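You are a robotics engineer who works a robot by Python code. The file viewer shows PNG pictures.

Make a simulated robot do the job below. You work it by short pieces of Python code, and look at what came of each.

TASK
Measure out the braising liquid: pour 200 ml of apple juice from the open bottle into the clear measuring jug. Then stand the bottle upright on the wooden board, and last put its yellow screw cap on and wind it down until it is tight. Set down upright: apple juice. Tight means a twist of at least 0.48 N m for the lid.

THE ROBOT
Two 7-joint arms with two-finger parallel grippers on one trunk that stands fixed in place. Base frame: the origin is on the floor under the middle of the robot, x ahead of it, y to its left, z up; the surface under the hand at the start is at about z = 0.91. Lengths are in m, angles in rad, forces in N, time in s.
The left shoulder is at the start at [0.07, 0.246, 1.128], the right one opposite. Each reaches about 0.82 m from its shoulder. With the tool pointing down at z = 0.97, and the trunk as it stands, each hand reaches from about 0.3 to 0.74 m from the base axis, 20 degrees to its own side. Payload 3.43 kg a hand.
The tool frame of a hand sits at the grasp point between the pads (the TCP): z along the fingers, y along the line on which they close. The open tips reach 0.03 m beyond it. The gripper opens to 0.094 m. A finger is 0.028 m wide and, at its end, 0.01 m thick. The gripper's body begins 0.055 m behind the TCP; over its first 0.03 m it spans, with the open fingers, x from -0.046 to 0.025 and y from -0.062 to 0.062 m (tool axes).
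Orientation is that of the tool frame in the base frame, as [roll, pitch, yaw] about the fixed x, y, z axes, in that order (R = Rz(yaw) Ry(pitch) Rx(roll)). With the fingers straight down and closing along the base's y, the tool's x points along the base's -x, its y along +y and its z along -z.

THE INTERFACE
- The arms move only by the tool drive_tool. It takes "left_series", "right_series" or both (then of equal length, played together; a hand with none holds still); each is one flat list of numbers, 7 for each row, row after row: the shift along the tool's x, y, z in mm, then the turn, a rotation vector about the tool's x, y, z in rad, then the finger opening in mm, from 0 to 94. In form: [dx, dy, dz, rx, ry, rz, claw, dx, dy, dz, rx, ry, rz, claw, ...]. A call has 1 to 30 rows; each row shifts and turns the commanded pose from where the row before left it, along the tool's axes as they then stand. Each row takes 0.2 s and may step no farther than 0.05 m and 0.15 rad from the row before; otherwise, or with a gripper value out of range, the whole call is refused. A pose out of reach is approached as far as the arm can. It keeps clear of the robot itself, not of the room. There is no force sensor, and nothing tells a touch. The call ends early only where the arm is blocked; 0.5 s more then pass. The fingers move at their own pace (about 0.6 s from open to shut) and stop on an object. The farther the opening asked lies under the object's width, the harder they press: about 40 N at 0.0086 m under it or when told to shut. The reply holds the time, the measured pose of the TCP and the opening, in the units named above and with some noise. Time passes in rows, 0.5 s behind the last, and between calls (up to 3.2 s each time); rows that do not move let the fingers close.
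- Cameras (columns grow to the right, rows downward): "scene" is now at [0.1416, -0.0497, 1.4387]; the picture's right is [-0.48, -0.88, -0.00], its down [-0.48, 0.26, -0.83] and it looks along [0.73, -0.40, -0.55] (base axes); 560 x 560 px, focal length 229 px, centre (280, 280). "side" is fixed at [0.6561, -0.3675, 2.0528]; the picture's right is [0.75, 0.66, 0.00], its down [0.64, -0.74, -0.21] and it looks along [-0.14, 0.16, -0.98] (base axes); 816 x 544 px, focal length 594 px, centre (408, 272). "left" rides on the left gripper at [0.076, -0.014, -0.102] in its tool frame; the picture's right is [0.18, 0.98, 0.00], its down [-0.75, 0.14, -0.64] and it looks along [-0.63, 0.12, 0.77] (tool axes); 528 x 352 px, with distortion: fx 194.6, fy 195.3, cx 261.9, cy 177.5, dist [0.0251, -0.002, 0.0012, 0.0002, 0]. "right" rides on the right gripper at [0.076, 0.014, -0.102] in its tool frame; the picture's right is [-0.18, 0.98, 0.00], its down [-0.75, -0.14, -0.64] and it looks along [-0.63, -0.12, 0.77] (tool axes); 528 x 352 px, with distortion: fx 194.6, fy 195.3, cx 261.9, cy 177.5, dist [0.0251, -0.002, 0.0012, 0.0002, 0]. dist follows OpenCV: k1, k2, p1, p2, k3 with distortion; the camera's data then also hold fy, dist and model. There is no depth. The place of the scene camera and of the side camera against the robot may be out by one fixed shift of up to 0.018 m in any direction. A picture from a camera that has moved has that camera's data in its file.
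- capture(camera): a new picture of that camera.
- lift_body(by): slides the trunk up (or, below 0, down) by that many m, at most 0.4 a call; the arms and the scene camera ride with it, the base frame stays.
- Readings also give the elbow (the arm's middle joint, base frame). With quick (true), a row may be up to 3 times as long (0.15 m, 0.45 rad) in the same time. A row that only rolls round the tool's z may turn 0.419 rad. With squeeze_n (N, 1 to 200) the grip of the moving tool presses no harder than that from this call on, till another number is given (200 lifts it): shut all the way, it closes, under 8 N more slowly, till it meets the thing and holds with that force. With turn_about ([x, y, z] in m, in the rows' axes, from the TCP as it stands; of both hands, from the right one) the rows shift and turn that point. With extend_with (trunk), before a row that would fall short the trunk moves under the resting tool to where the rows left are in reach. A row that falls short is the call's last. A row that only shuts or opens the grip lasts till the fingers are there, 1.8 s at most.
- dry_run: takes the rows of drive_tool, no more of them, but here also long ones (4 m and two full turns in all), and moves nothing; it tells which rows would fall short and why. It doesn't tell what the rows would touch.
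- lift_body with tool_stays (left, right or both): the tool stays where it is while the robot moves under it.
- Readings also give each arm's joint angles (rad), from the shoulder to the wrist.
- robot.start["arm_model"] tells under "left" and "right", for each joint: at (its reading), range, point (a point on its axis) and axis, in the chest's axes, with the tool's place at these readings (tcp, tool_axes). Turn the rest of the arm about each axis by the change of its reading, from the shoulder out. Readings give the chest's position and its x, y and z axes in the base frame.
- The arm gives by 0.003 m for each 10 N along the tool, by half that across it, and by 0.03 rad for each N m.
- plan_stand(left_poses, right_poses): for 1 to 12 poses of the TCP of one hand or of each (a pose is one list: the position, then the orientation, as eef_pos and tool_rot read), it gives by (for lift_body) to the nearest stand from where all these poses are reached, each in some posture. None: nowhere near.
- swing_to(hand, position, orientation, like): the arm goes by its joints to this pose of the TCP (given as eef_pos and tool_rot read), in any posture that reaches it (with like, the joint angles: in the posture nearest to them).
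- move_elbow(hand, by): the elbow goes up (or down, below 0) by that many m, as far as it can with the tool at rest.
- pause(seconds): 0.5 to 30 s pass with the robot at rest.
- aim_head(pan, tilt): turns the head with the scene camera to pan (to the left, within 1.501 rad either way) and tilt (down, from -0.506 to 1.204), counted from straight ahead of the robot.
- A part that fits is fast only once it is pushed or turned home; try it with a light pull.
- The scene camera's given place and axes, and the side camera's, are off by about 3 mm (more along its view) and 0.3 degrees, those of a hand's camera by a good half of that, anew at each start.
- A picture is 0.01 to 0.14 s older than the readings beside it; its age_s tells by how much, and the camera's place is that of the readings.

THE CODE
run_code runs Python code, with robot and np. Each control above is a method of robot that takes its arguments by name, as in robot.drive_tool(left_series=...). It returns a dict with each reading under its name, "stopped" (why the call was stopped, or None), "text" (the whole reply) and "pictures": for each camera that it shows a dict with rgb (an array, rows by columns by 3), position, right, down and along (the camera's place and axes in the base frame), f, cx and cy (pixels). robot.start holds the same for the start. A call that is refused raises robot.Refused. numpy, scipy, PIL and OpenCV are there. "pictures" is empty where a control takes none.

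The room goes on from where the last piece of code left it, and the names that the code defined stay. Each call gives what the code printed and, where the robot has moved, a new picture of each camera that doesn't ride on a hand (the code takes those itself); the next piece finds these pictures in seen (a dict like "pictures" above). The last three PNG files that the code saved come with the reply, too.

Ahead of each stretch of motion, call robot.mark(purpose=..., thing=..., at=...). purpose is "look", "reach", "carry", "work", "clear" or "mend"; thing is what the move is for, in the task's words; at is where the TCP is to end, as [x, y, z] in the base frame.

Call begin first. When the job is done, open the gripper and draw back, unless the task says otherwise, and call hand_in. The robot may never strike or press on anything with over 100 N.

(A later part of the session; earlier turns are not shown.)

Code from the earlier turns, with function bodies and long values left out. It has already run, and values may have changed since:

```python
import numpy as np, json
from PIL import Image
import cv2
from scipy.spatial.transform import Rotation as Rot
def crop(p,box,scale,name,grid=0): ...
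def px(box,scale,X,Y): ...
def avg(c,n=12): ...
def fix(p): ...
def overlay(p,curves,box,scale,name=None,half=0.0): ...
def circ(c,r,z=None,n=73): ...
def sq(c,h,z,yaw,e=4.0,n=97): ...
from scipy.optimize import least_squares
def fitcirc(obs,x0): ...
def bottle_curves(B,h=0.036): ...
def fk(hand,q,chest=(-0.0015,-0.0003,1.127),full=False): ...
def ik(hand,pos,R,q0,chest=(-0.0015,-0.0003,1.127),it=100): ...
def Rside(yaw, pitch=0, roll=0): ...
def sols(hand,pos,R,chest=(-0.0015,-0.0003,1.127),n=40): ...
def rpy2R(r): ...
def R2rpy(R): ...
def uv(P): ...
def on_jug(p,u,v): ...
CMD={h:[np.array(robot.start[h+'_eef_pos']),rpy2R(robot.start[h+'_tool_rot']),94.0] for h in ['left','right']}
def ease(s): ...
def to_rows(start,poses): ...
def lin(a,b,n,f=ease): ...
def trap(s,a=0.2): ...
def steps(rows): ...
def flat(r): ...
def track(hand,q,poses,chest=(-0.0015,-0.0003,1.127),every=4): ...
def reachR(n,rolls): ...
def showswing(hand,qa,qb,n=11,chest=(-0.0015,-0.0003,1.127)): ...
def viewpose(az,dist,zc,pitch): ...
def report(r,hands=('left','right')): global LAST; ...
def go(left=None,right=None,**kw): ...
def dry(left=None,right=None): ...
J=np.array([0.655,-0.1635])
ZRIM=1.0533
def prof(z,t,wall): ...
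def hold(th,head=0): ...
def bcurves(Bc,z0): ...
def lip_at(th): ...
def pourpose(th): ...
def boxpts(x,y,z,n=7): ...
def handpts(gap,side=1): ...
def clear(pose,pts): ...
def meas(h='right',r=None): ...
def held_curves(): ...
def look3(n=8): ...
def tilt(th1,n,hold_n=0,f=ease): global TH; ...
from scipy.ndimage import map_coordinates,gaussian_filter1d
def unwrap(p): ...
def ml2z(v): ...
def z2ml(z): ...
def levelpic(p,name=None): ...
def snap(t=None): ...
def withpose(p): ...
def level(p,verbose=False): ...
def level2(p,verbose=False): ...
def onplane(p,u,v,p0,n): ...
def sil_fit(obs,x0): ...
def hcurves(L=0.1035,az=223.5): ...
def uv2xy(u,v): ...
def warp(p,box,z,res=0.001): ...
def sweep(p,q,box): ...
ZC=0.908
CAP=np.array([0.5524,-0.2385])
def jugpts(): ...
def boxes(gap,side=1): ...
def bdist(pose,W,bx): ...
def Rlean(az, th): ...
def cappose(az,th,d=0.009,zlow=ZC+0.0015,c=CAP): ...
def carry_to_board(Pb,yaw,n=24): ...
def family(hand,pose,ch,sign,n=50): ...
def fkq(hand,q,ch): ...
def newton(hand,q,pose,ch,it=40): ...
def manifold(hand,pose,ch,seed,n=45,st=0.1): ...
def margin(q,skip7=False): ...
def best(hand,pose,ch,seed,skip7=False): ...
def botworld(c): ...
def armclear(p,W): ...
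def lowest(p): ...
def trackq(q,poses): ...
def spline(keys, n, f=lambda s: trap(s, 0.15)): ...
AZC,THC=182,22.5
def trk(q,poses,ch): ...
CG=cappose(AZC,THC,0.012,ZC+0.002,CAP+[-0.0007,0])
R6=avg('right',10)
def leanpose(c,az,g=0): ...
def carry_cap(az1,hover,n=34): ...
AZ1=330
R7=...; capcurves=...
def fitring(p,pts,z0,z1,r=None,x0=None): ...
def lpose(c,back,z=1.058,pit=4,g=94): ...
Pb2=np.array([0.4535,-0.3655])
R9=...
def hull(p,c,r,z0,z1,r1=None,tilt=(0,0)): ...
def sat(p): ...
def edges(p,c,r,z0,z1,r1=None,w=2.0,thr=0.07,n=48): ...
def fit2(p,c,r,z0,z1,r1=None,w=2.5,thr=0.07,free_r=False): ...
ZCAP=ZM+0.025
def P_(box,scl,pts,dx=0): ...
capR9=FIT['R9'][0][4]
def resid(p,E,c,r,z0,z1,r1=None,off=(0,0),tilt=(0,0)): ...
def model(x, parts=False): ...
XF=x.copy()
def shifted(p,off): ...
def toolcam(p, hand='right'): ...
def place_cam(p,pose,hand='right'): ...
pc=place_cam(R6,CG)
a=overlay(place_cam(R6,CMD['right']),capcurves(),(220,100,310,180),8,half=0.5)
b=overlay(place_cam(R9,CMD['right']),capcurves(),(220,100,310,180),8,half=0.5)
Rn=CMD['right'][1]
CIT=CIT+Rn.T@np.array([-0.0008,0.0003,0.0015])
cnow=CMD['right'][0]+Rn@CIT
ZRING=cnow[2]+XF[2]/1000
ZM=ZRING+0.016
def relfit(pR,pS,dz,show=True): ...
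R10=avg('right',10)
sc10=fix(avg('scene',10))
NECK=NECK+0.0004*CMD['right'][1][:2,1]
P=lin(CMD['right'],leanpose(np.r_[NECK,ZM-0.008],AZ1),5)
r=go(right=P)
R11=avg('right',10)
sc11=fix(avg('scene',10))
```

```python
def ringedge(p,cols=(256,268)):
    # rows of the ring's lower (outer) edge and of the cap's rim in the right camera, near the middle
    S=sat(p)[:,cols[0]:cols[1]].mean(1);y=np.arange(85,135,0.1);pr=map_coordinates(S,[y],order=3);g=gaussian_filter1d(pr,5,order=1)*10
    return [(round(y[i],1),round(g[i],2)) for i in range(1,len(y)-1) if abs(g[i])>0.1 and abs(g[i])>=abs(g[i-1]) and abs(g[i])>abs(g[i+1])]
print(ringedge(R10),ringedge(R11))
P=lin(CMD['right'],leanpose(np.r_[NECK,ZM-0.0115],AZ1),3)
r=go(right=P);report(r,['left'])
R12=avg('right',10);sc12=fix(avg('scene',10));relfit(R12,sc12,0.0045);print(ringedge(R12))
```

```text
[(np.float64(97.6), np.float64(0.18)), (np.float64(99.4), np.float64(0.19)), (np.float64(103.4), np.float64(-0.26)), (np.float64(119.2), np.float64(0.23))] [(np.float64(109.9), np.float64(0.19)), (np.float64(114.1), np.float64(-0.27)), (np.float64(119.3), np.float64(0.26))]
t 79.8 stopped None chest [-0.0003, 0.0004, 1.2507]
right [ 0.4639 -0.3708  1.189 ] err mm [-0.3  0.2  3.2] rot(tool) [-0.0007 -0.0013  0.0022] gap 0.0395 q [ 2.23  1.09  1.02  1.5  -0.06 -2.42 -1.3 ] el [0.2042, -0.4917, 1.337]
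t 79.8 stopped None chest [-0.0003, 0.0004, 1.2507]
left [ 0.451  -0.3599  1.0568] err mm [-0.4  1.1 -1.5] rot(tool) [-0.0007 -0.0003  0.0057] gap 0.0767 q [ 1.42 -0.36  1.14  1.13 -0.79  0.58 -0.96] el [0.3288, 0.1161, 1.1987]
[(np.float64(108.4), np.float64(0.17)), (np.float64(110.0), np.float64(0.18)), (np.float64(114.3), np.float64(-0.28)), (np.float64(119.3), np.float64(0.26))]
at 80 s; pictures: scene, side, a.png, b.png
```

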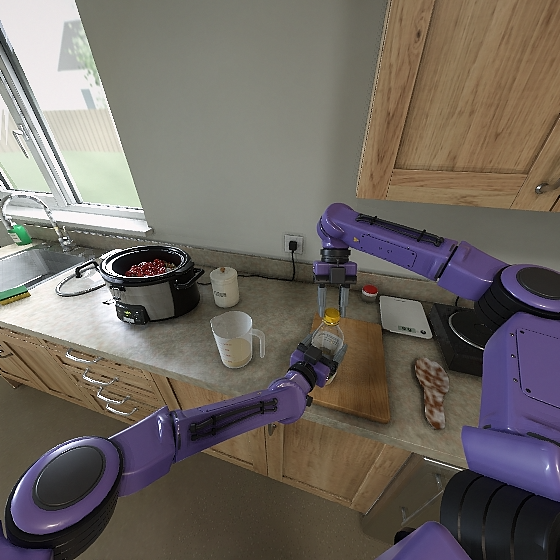

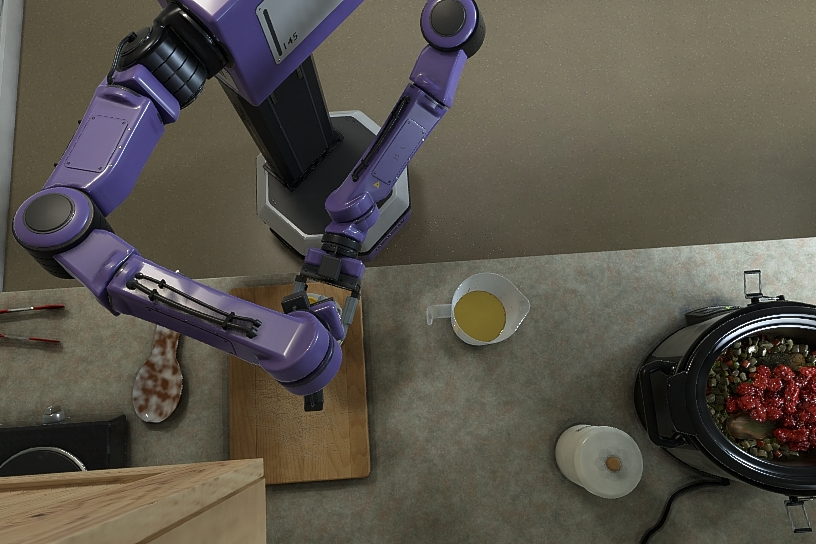

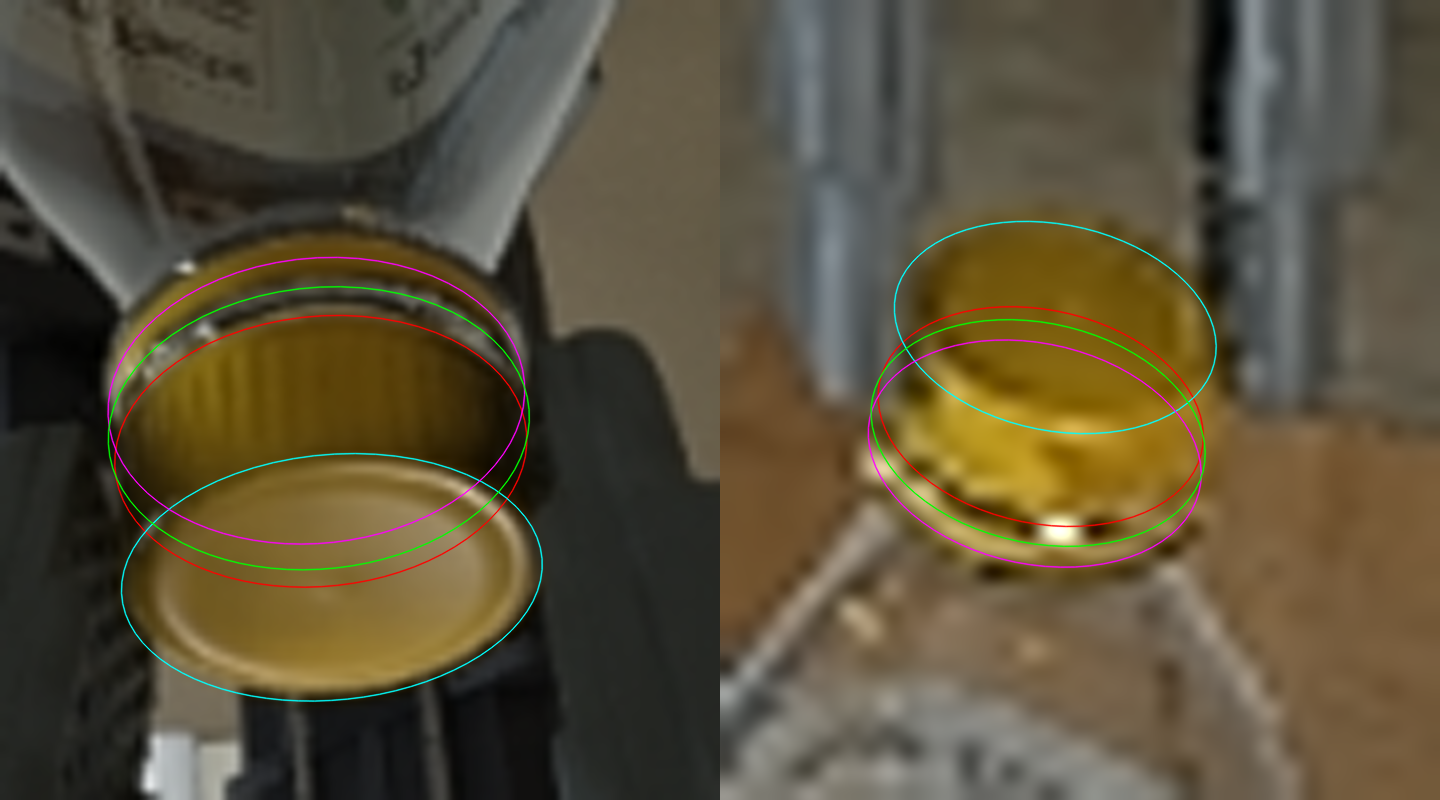

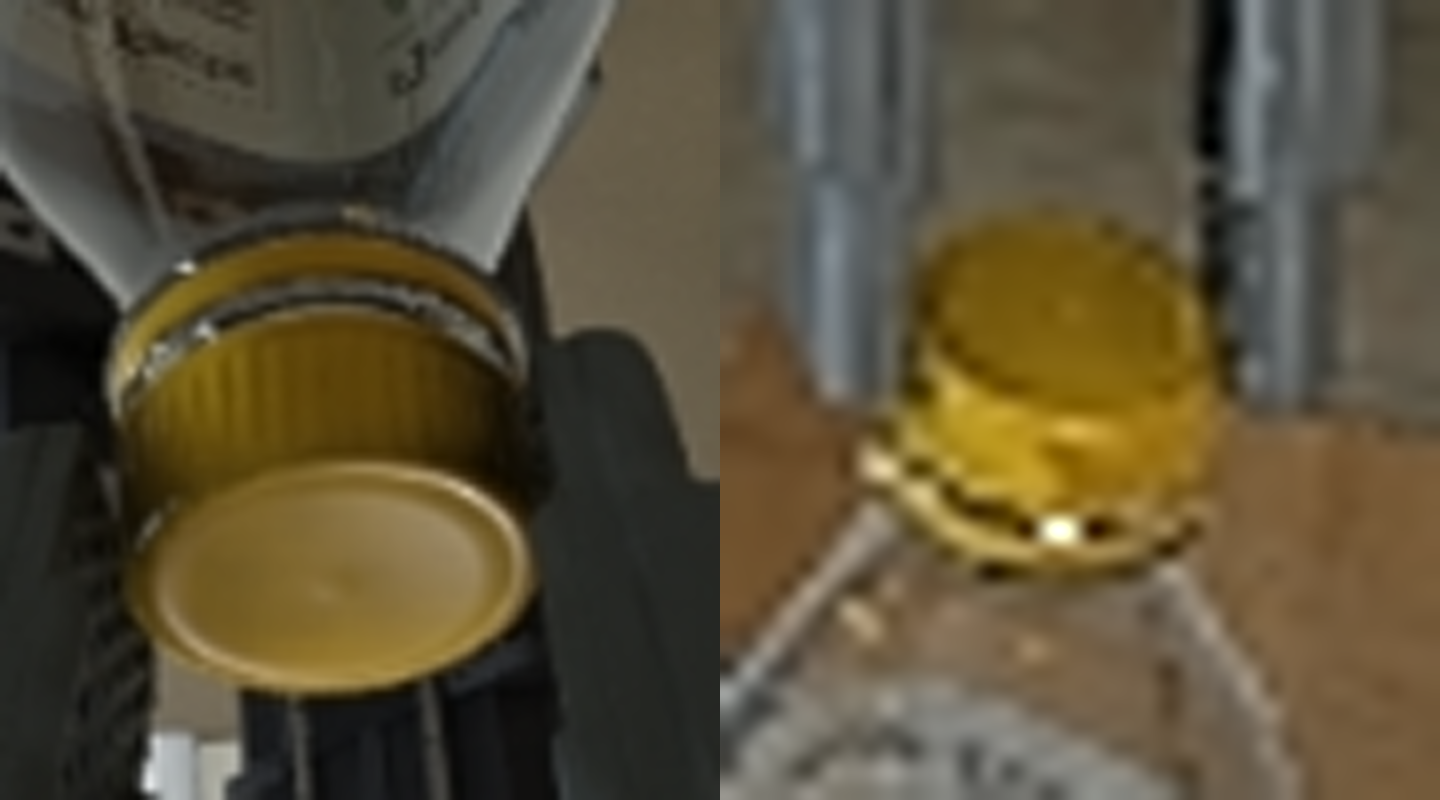

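```python
AZ2=200
P=[leanpose(np.r_[NECK,ZM-0.0115],AZ1+(AZ2-AZ1)*trap(s,0.15)) for s in np.arange(1,21)/20]
if dry(right=P):
    robot.mark(purpose='work',thing='wind the yellow screw cap down',at=flat(P[-1][0]))
    r=go(right=P);report(r,['left'])
    R13=avg('right',10);sc13=fix(avg('scene',10));relfit(R13,sc13,0.006);print(ringedge(R13))
```

```text
right 20 (np.float64(1.4), np.float64(0.133))
every row is in reach
t 84.4 stopped None chest [0.0004, 0.0005, 1.2506]
right [ 0.4457 -0.3684  1.1882] err mm [0.4 1.2 2.4] rot(tool) [ 0.0017  0.0007 -0.007 ] gap 0.0395 q [ 2.55  1.6   0.95  2.12 -0.91 -1.82  0.77] el [0.0913, -0.5352, 1.2551]
t 84.4 stopped None chest [0.0004, 0.0005, 1.2506]
left [ 0.4515 -0.3595  1.0569] err mm [ 0.1  1.5 -1.4] rot(tool) [ 0.0035 -0.005   0.0012] gap 0.0767 q [ 1.42 -0.36  1.14  1.14 -0.79  0.58 -0.96] el [0.3276, 0.1182, 1.1998]
[(np.float64(109.6), np.float64(0.17)), (np.float64(111.6), np.float64(0.22)), (np.float64(115.9), np.float64(-0.19)), (np.float64(118.8), np.float64(0.19))]
at 84 s; pictures: scene, side, a.png, b.png
```

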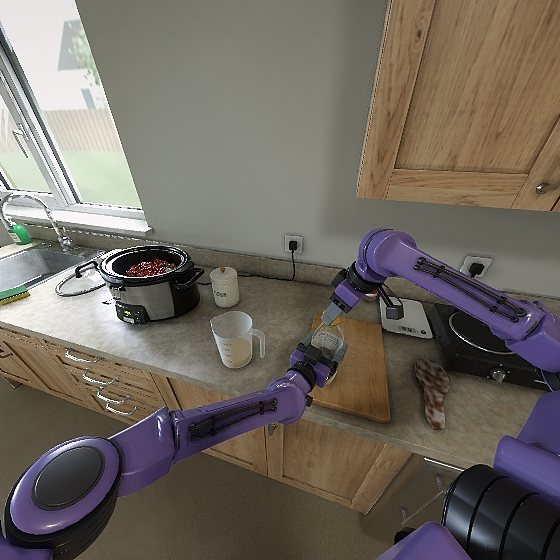

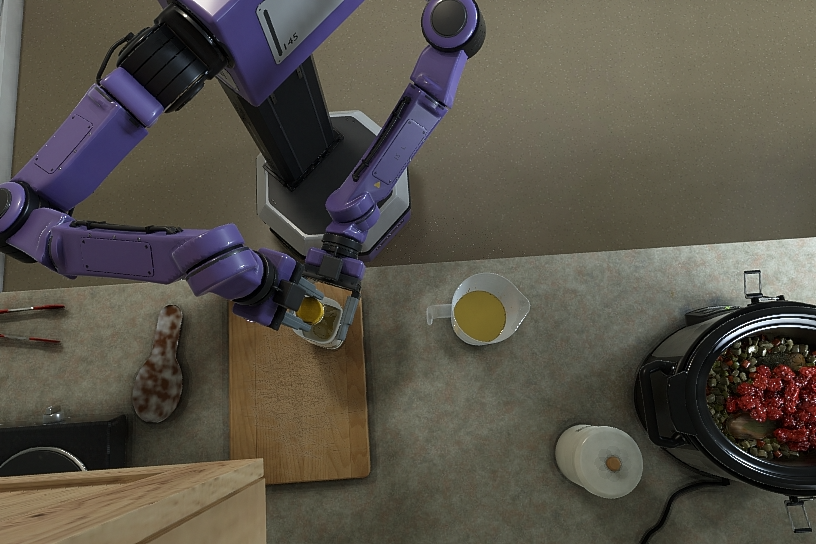

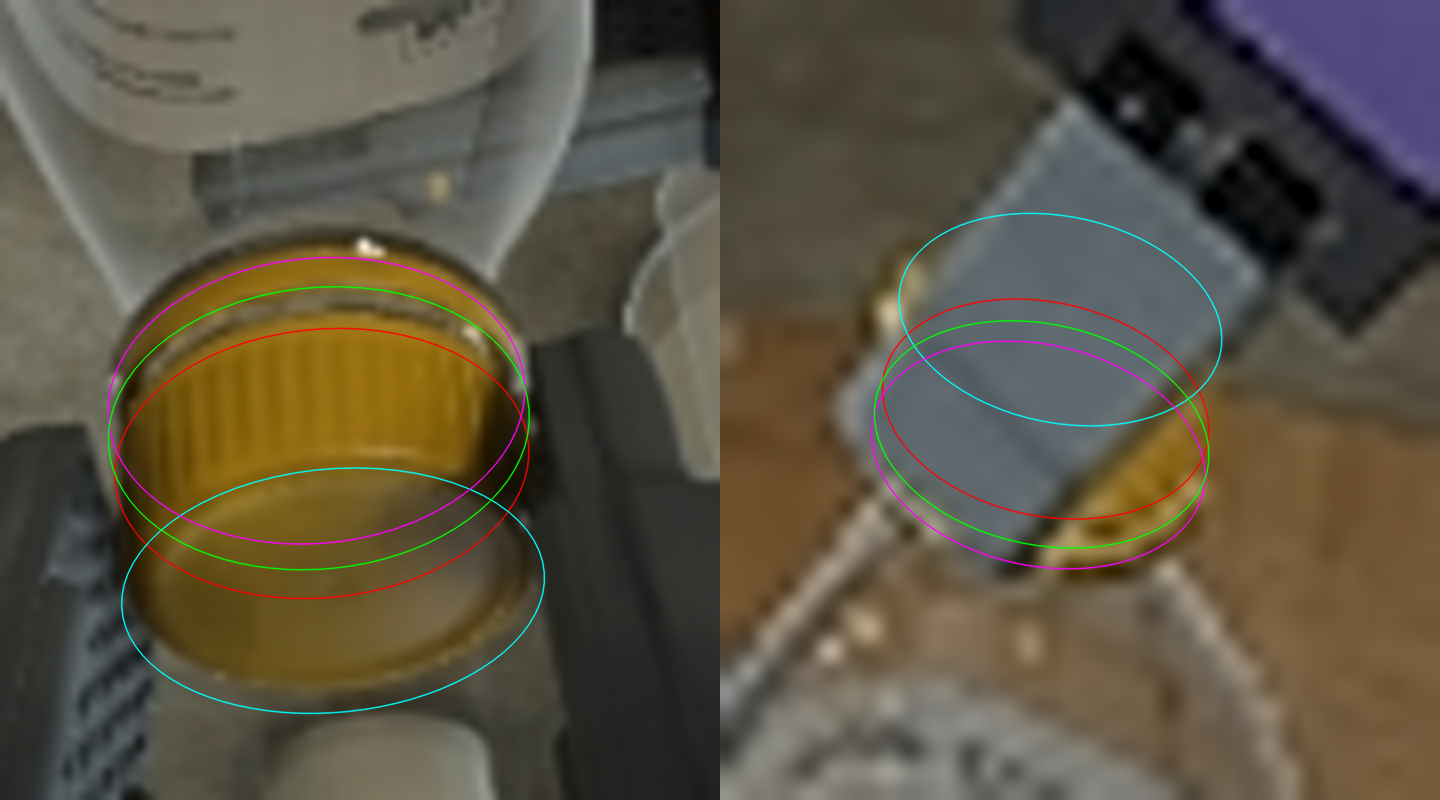

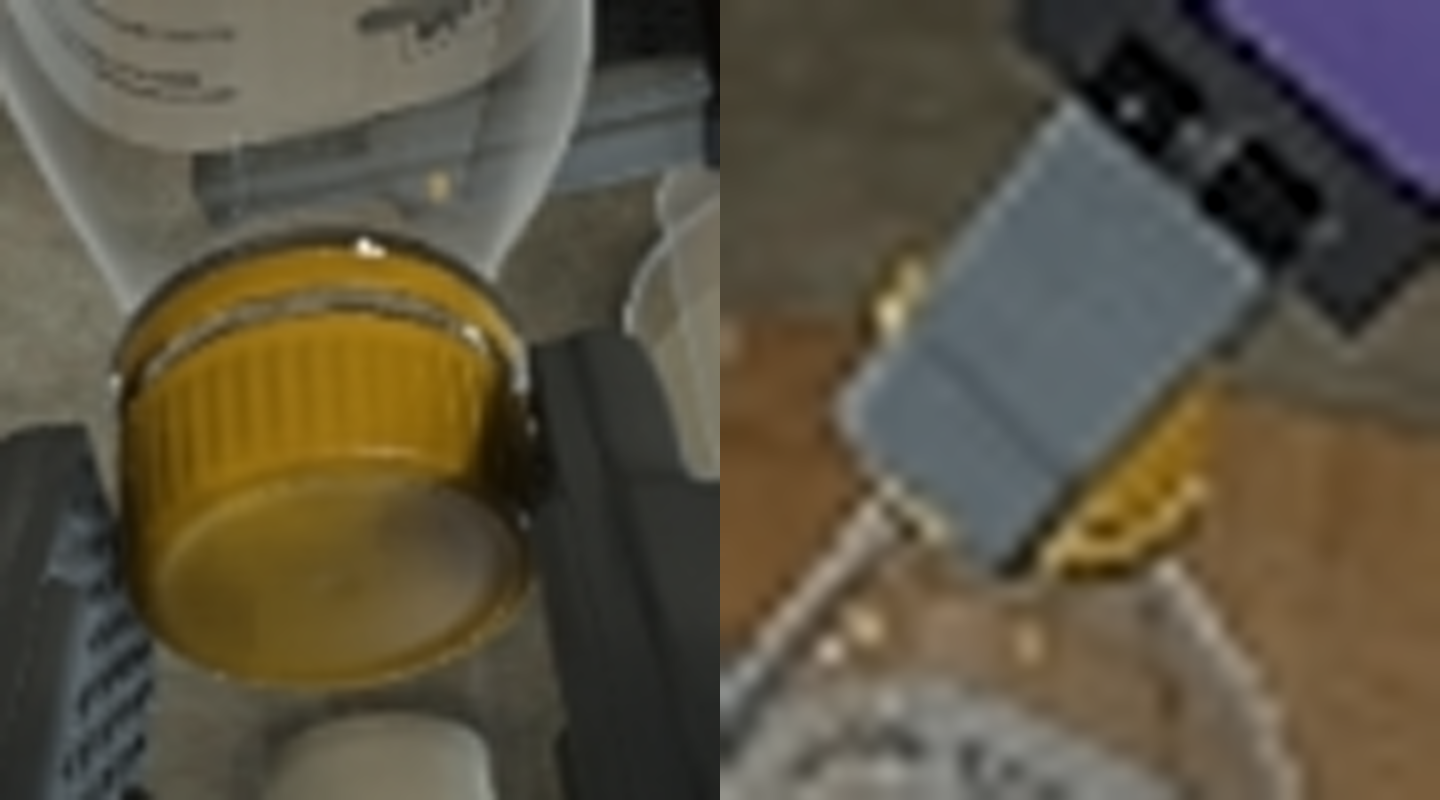

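```python
NK=NECK+[0,0.0005];ZS_=1.187
a=CMD['right'];P=[[a[0]+[0,0,0.002],a[1],60]]
for s in np.arange(1,6)/5:
    e=ease(s);P.append([P[0][0]+(np.r_[NK,ZS_]-P[0][0])*e,Rlean(AZ2+20*s**1.5,THC*(1-(0.5*e+0.5*s))),60])
AZ3=400
for az in AZ2+20+np.array([17,39,62,85,108,131,153,171,180]): P.append([np.r_[NK,ZS_],Rlean(az,0),60])
print(np.abs(to_rows(CMD['right'],P)).round(3))
if dry(right=P):
    robot.mark(purpose='reach',thing='yellow screw cap, a straight grip for tightening',at=flat(P[-1][0]))
    r=go(right=P);report(r,['left'])
    R14=avg('right',10);sc14=fix(avg('scene',10));relfit(R14,sc14,0.0062)
```

```text
[[ 0.765  0.     1.848  0.     0.     0.    60.   ]
 [ 0.991  0.063  0.502  0.011  0.06   0.029 60.   ]
 [ 2.433  0.069  1.054  0.016  0.088  0.055 60.   ]
 [ 3.003  0.098  0.998  0.014  0.097  0.073 60.   ]
 [ 2.572  0.277  0.586  0.009  0.088  0.087 60.   ]
 [ 1.082  0.212  0.149  0.003  0.06   0.099 60.   ]
 [ 0.     0.     0.     0.     0.     0.297 60.   ]
 [ 0.     0.     0.     0.     0.     0.384 60.   ]
 [ 0.     0.     0.     0.     0.     0.401 60.   ]
 [ 0.     0.     0.     0.     0.     0.401 60.   ]
 [ 0.     0.     0.     0.     0.     0.401 60.   ]
 [ 0.     0.     0.     0.     0.     0.401 60.   ]
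 [ 0.     0.     0.     0.     0.     0.384 60.   ]
 [ 0.     0.     0.     0.     0.     0.314 60.   ]
 [ 0.     0.     0.     0.     0.     0.157 60.   ]]
right 15 (np.float64(3.2), np.float64(0.401))
every row is in reach
t 88.0 stopped None chest [-0.0, 0.0011, 1.2523]
right [ 0.4557 -0.3666  1.1883] err mm [ 0.6 -1.2  1.3] rot(tool) [ 0.0006 -0.003  -0.0039] gap 0.0605 q [ 2.    1.3   1.44  1.86 -0.55 -2.28 -2.44] el [0.1693, -0.5156, 1.2943]
t 88.0 stopped None chest [-0.0, 0.0011, 1.2523]
left [ 0.4515 -0.3597  1.0569] err mm [ 0.1  1.3 -1.4] rot(tool) [ 0.0005 -0.      0.001 ] gap 0.0767 q [ 1.41 -0.36  1.14  1.13 -0.8   0.58 -0.96] el [0.3252, 0.1189, 1.2006]
at 88 s; pictures: scene, side, a.png, b.png
```

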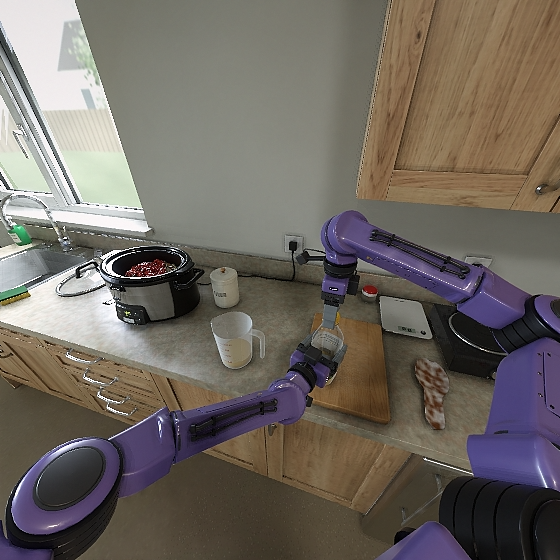

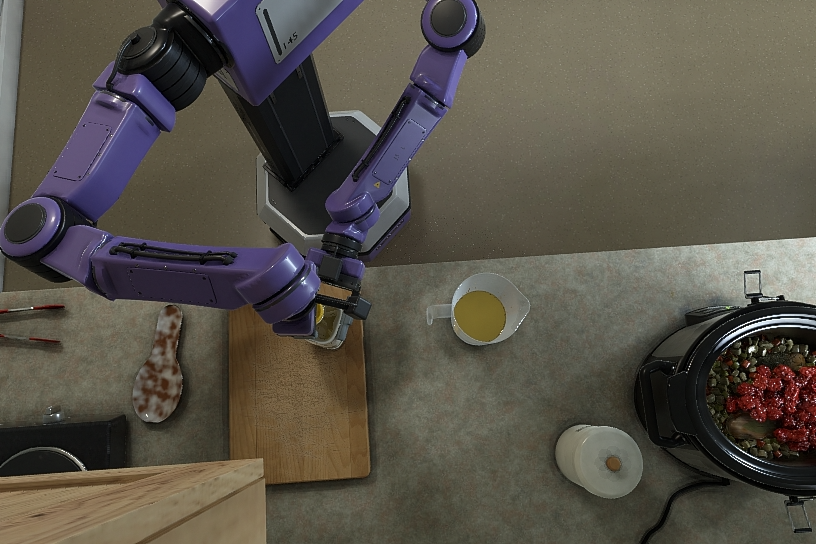

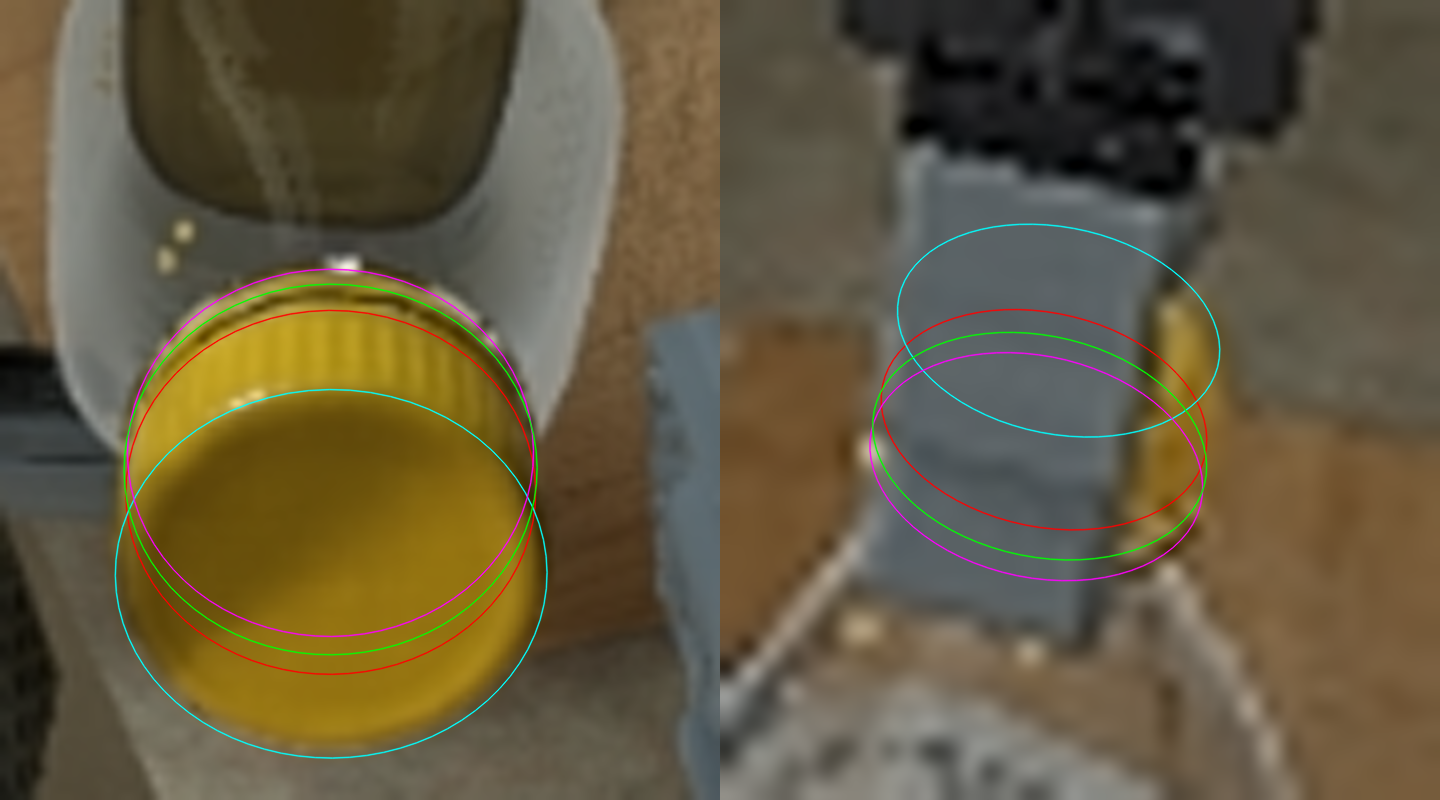

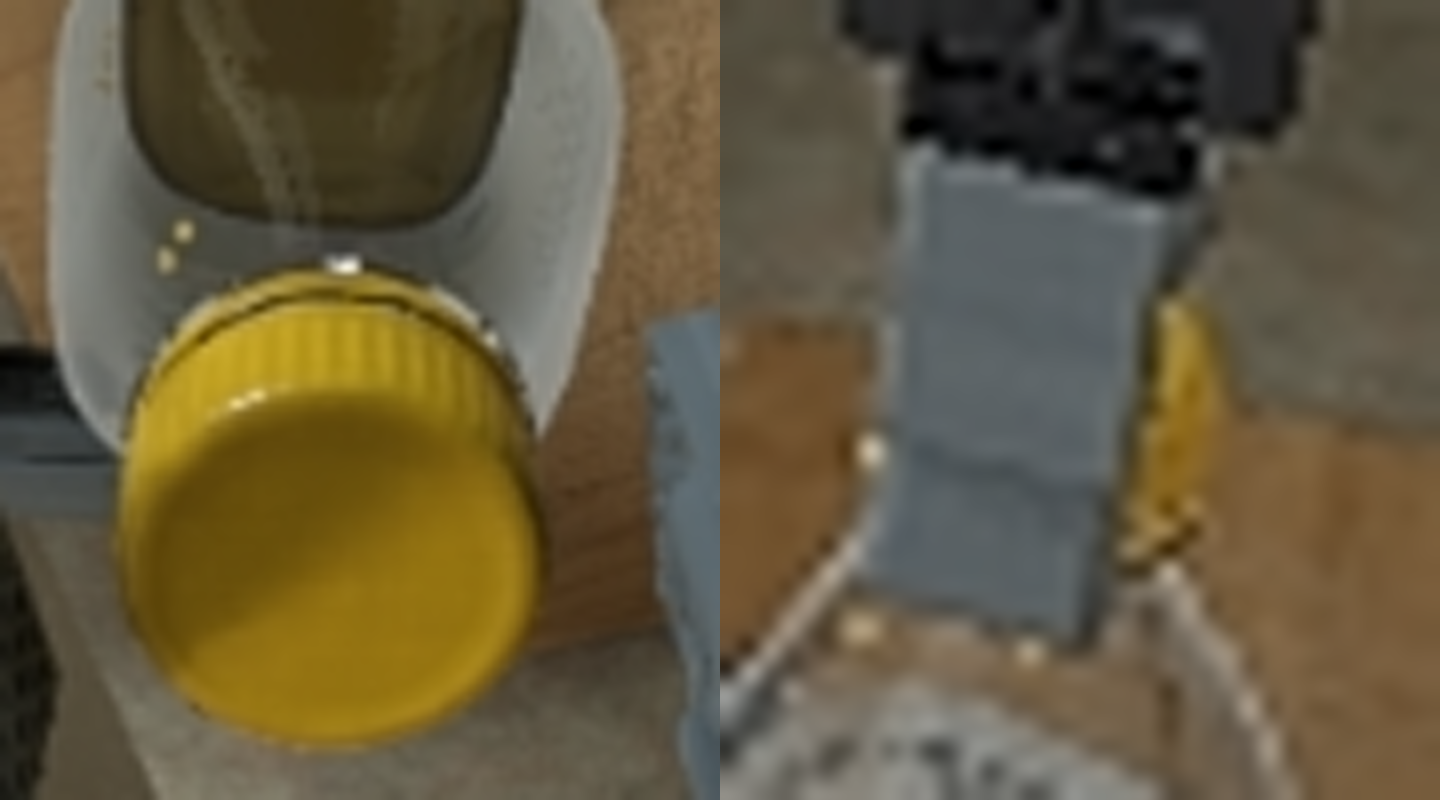

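```python
def spose(az): return [np.r_[NK,ZS_-0.0008-0.004*(AZ3-az)/360],Rlean(az,0),0]
def twist(r):
    o=[]
    for h in ('right','left'):
        R=rpy2R(r[h+'_tool_rot']);o.append(Rot.from_matrix(R@CMD[h][1].T).as_rotvec()[2])
    return o[0],-o[1]
robot.mark(purpose='work',thing='wind the yellow screw cap down until it is tight',at=flat(spose(150)[0]))
AZ=AZ3;TL=[]
P=[[CMD['right'][0],CMD['right'][1],0]]
for d in (8,24,44,65,86,105,120,130): P.append(spose(AZ3-d))
AZ=AZ3-130
r=go(right=P,squeeze_n=200)
def rec(r):
    a,b=twist(r);p=robot.capture(camera='right')['pictures']['right'];l=robot.capture(camera='left')['pictures']['left']
    TL.append((AZ,a,b,p,l));print('  turned',AZ3-AZ,'lag right',round(a,4),'Nm',round(a/0.03,2),'left',round(b,4),'gapL',r['left_finger_gap'],'q7',r['right_joint angles'][6]);return a,b
a,b=rec(r)
while a<0.014 and AZ>105 and not r['stopped']:
    AZ-=15;r=go(right=[spose(AZ+7.5),spose(AZ)]);a,b=rec(r)
sel=TL[-4:]
Image.fromarray(np.hstack([crop(t[3],(225,100,305,180),5,'a.png') for t in sel])).save('a.png')
Image.fromarray(np.hstack([TL[0][4]['rgb'],TL[-1][4]['rgb']])).save('b.png')
```

```text
t 90.7 stopped None chest [-0.0011, 0.0003, 1.2513]
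right [ 0.4538 -0.3646  1.1878] err mm [-1.3  0.8  3. ] rot(tool) [-0.0086  0.0001 -0.0168] gap 0.0393 q [ 2.33  1.27  1.07  1.86 -0.56 -2.15 -0.28] el [0.1606, -0.5152, 1.3201]
  turned 130 lag right 0.0168 Nm 0.56 left 0.0187 gapL 0.0767 q7 -0.283
at 91 s; pictures: scene, side, a.png, b.png
```

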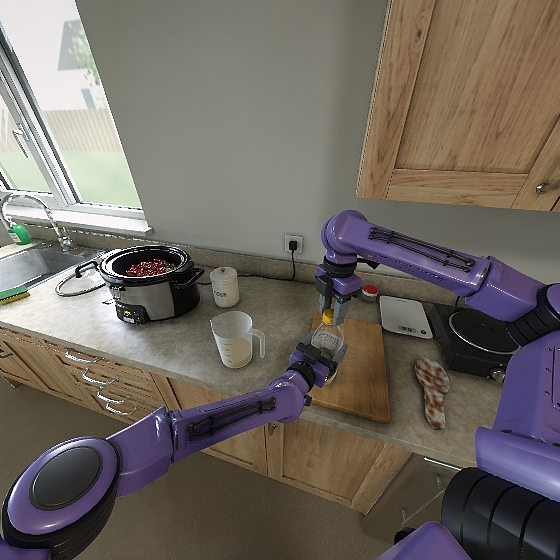

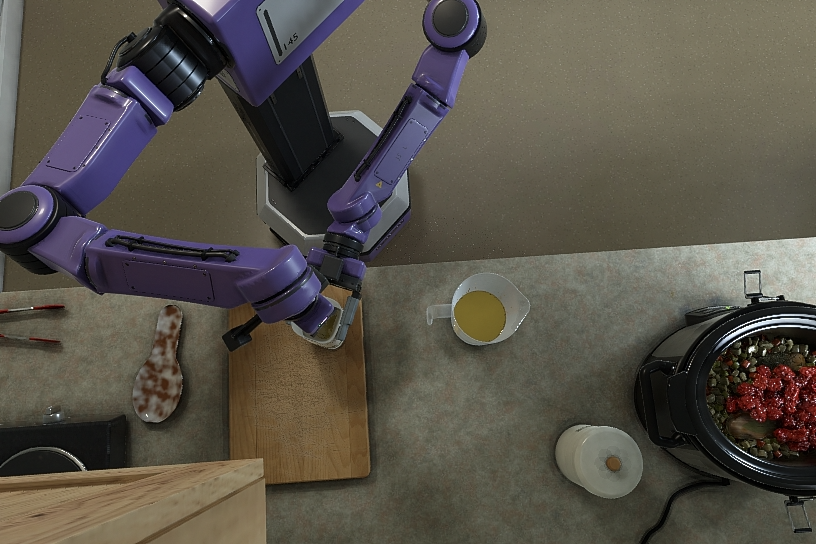

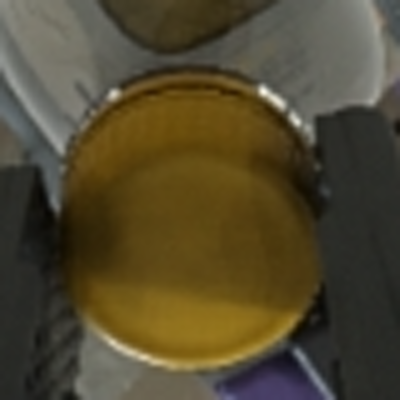

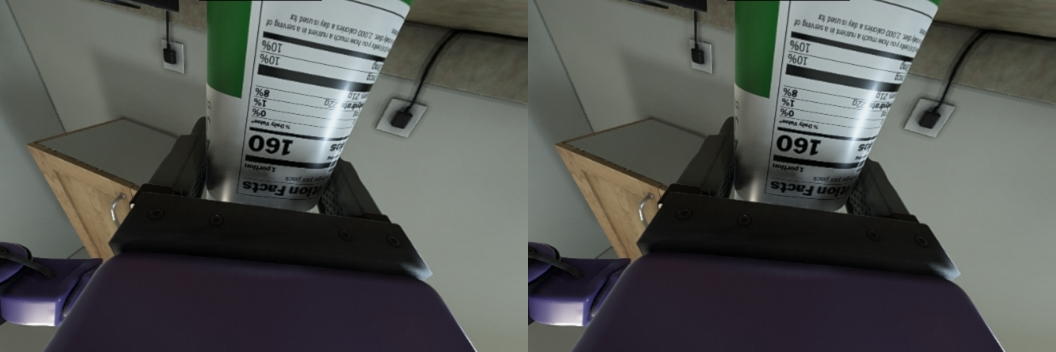

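```python
Ra=avg('right',8);La_=avg('left',4)
AZ-=15;r=go(right=[spose(AZ+10),spose(AZ+4),spose(AZ)]);a,b=rec(r);report(r,['left'])
Rb=avg('right',8);Lb_=avg('left',4)
def enh(p,box,scl):
    c=p['rgbf'][box[1]:box[3],box[0]:box[2]];c=np.clip(c*1.7,0,255).astype(np.uint8);return cv2.resize(c,None,fx=scl,fy=scl,interpolation=cv2.INTER_CUBIC)
Image.fromarray(np.hstack([enh(p,(230,100,300,180),10) for p in (Ra,Rb)])).save('a.png')
Image.fromarray(np.hstack([crop(p,(190,0,420,230),3,'b.png') for p in (La_,Lb_)])).save('b.png')
print('label shift in left cam',cv2.phaseCorrelate(La_['rgbf'][20:180,250:340].mean(2),Lb_['rgbf'][20:180,250:340].mean(2)))
```

```text
t 91.9 stopped None chest [0.0005, -0.0007, 1.2545]
right [ 0.4542 -0.3642  1.186 ] err mm [-0.9  1.2  1.4] rot(tool) [-0.0025  0.006  -0.0306] gap 0.0393 q [ 2.29  1.27  1.1   1.86 -0.57 -2.15 -0.03] el [0.162, -0.514, 1.3183]
  turned 145 lag right 0.0306 Nm 1.02 left 0.0246 gapL 0.0767 q7 -0.031
t 91.9 stopped None chest [0.0005, -0.0007, 1.2545]
left [ 0.4513 -0.3593  1.0568] err mm [-0.1  1.7 -1.5] rot(tool) [0.0244 0.001  0.0027] gap 0.0767 q [ 1.4  -0.35  1.15  1.13 -0.84  0.55 -0.92] el [0.3271, 0.1216, 1.1986]
label shift in left cam ((0.07892064486870964, -0.11925700109348725), 0.99731239841171)
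at 92 s; pictures: scene, side, a.png, b.png
```

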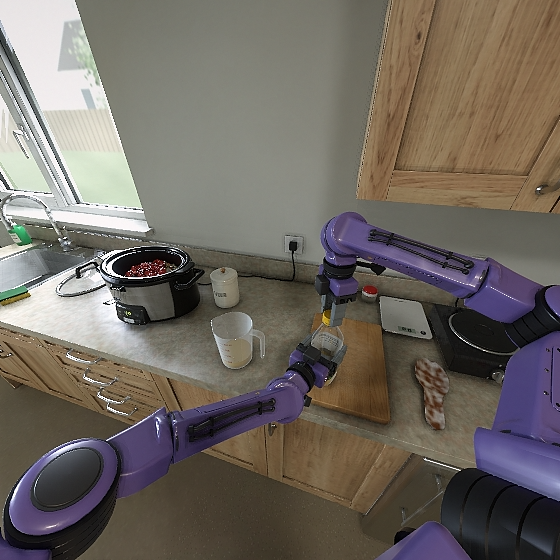

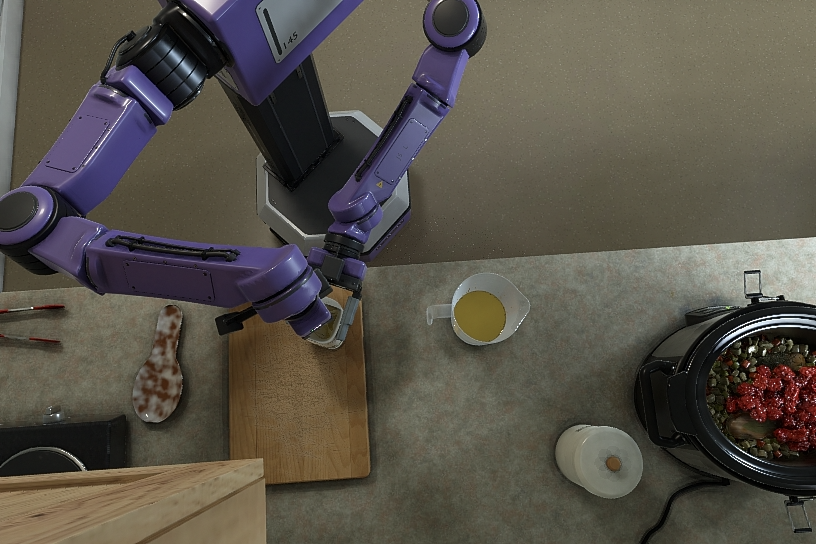

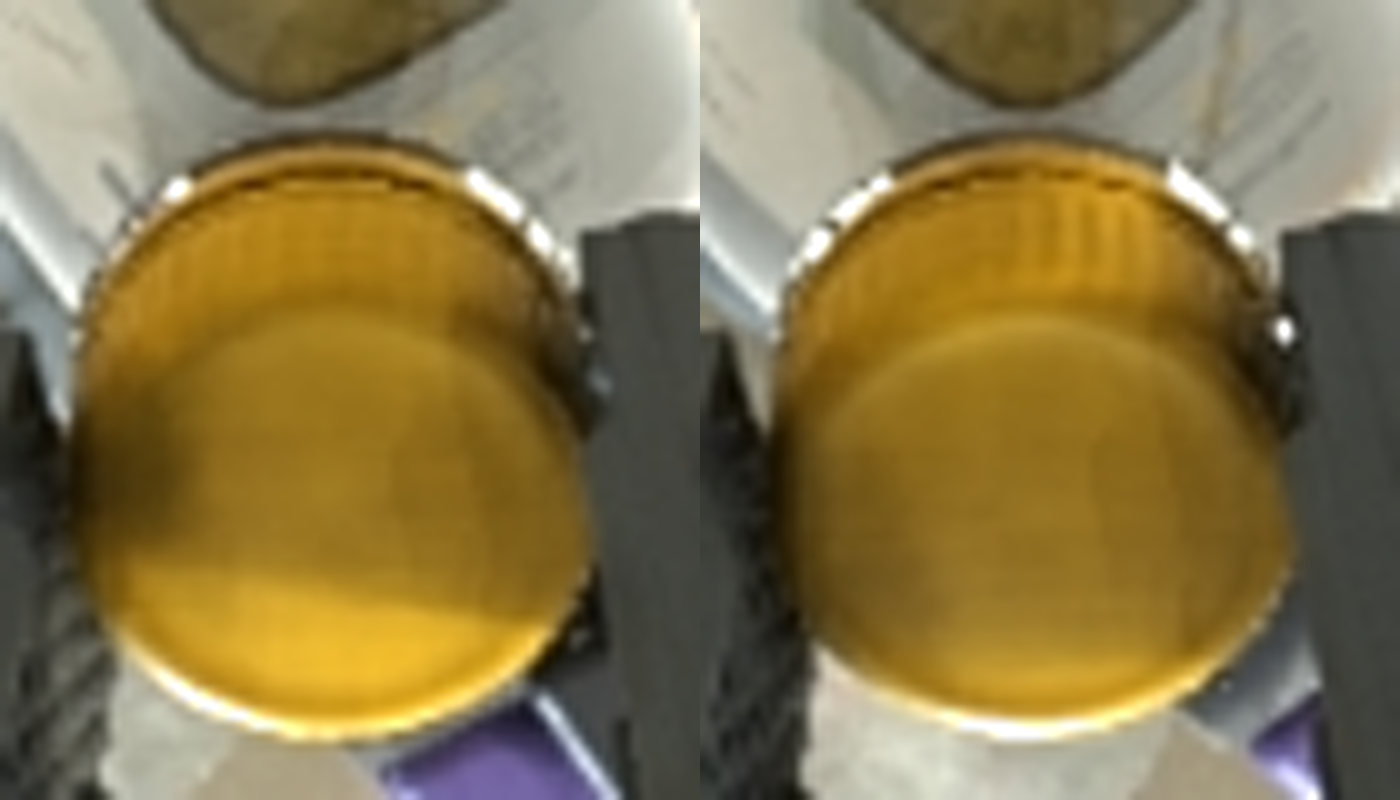

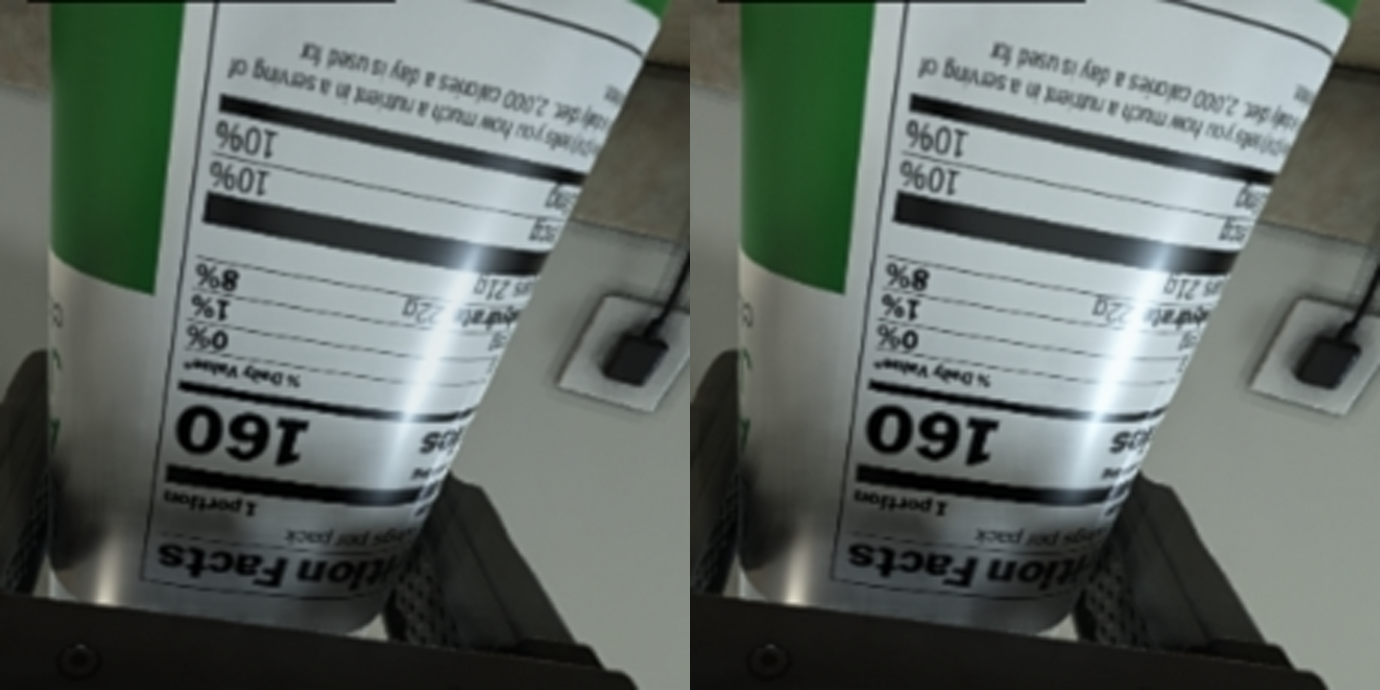

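```python
a=CMD['right'];up1=[a[0]+[0,0,0.005],Rlean(AZ+1.5,0),0]
robot.mark(purpose='work',thing='check the yellow screw cap with a light pull',at=flat(up1[0]))
r=go(right=lin(a,up1,2));report(r,['left'])
Rc=avg('right',8);Lc=avg('left',4)
Image.fromarray(np.hstack([enh(p,(230,100,300,180),10) for p in (Rb,Rc)])).save('a.png')
print('label shift in left cam',cv2.phaseCorrelate(Lb_['rgbf'][20:180,250:340].mean(2),Lc['rgbf'][20:180,250:340].mean(2)))
print('cap shift in right cam',cv2.phaseCorrelate(Rb['rgbf'][105:130,245:285].mean(2),Rc['rgbf'][105:130,245:285].mean(2)))
```

```text
t 92.8 stopped None chest [0.0007, -0.0011, 1.2545]
right [ 0.455  -0.3641  1.1874] err mm [-0.1  1.3 -2.2] rot(tool) [-0.0036  0.004  -0.0114] gap 0.0393 q [ 2.3   1.27  1.1   1.86 -0.56 -2.15 -0.04] el [0.16, -0.517, 1.3159]
t 92.8 stopped None chest [0.0007, -0.0011, 1.2545]
left [ 0.451  -0.3603  1.0581] err mm [-0.4  0.7 -0.2] rot(tool) [ 0.0155 -0.      0.0017] gap 0.0767 q [ 1.41 -0.35  1.14  1.13 -0.82  0.56 -0.93] el [0.3276, 0.1185, 1.2018]
label shift in left cam ((-0.006062153147823324, -0.020385684036654084), 0.9916993039262081)
cap shift in right cam ((0.003799317425446702, 0.557647263582906), 0.9621397569578716)
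at 93 s; pictures: scene, side, a.png
```

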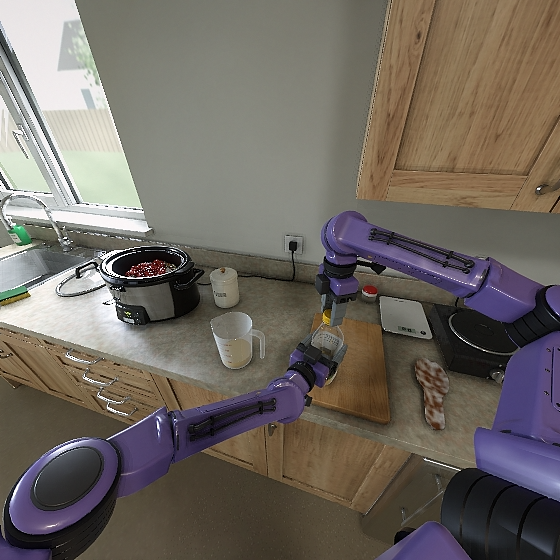

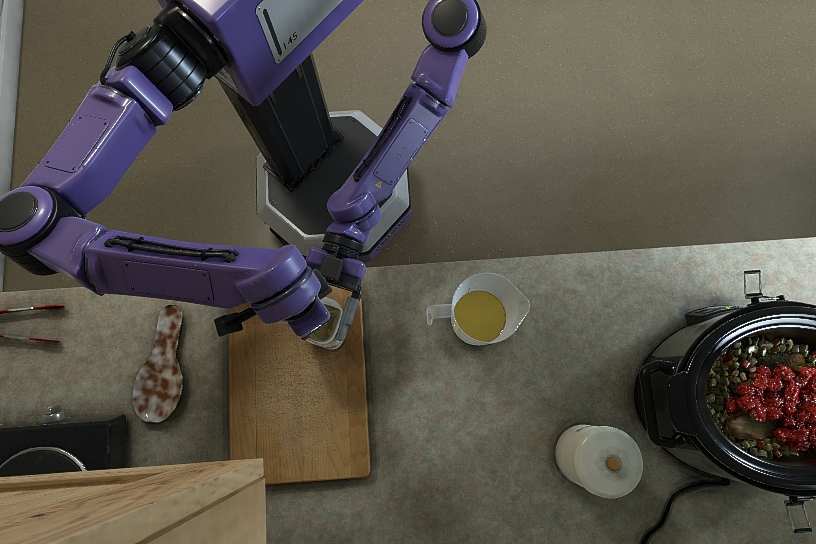

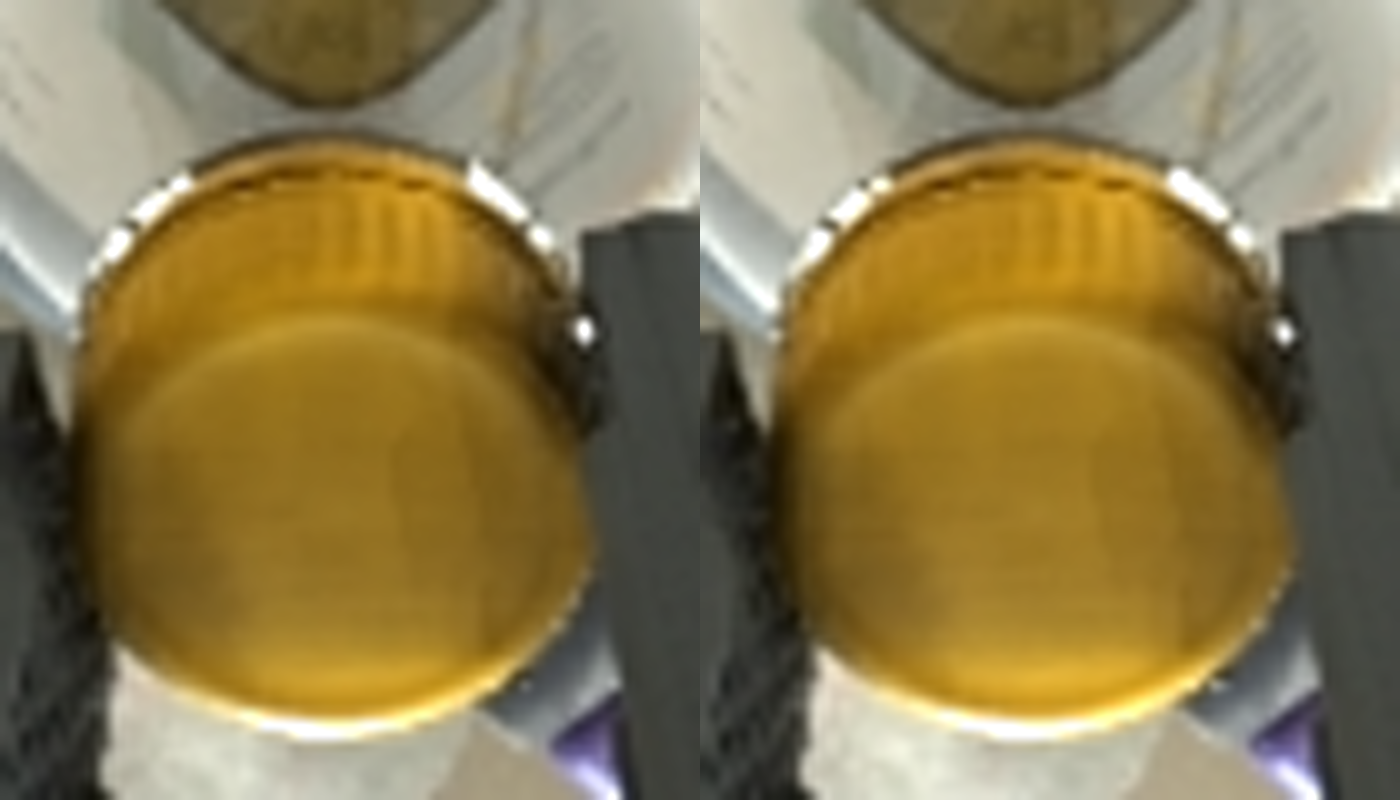

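```python
a=CMD['right'];endR=[a[0]+[-0.03,-0.045,0.095],a[1],94]
PR=[[a[0]-[0,0,0.002],a[1],70]]
for s in np.arange(1,8)/7:
    e=ease(s);PR.append([a[0]+[-0.03*e**2,-0.045*e**2,0.095*e-0.002*(1-e)],a[1],94])
l=CMD['left'];endL=lpose(Pb2,0.14)
PL=[[l[0],l[1],94]]+lin([l[0],l[1],94],endL,7)
if dry(right=PR) and dry(left=PL):
    robot.mark(purpose='clear',thing='yellow screw cap',at=flat(PR[-1][0]))
    r=go(right=PR)
    robot.mark(purpose='clear',thing='apple juice bottle',at=flat(endL[0]))
    r=go(left=PL)
    Lf=avg('left',8);sf=fix(avg('scene',8));df=fix(avg('side',8))
    Image.fromarray(crop(Lf,(190,60,330,215),6,'a.png')[::-1,::-1]).save('a.png')
    overlay(sf,[circ(J,0.0515,0.9396),circ(J,0.0598,ZRIM)],(200,295,400,430),6,'b.png')
    overlay(df,[circ(J,0.0515,0.9396),circ(J,0.0598,ZRIM)],(220,250,560,490),4,'c.png')
```

```text
right 8 (np.float64(24.1), np.float64(0.0))
every row is in reach
left 8 (np.float64(28.7), np.float64(0.0))
every row is in reach
t 95.0 stopped None chest [0.0004, -0.001, 1.2545]
right [ 0.4237 -0.41    1.2851] err mm [-1.4  0.4  0.5] rot(tool) [-0.0016 -0.002  -0.0014] gap 0.0936 q [ 2.62  1.28  1.    1.74 -0.18 -2.57  0.15] el [0.1367, -0.518, 1.3401]
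t 97.4 stopped None chest [-0.0, -0.0004, 1.2494]
left [ 0.3943 -0.2392  1.0664] err mm [-0.2 -0.3 -1.4] rot(tool) [-0.0005 -0.      0.001 ] gap 0.0939 q [ 1.58  0.02  1.07  1.81 -0.8   0.9  -1.18] el [0.3587, 0.2257, 1.2415]
at 97 s; pictures: scene, side, a.png, b.png, c.png
```

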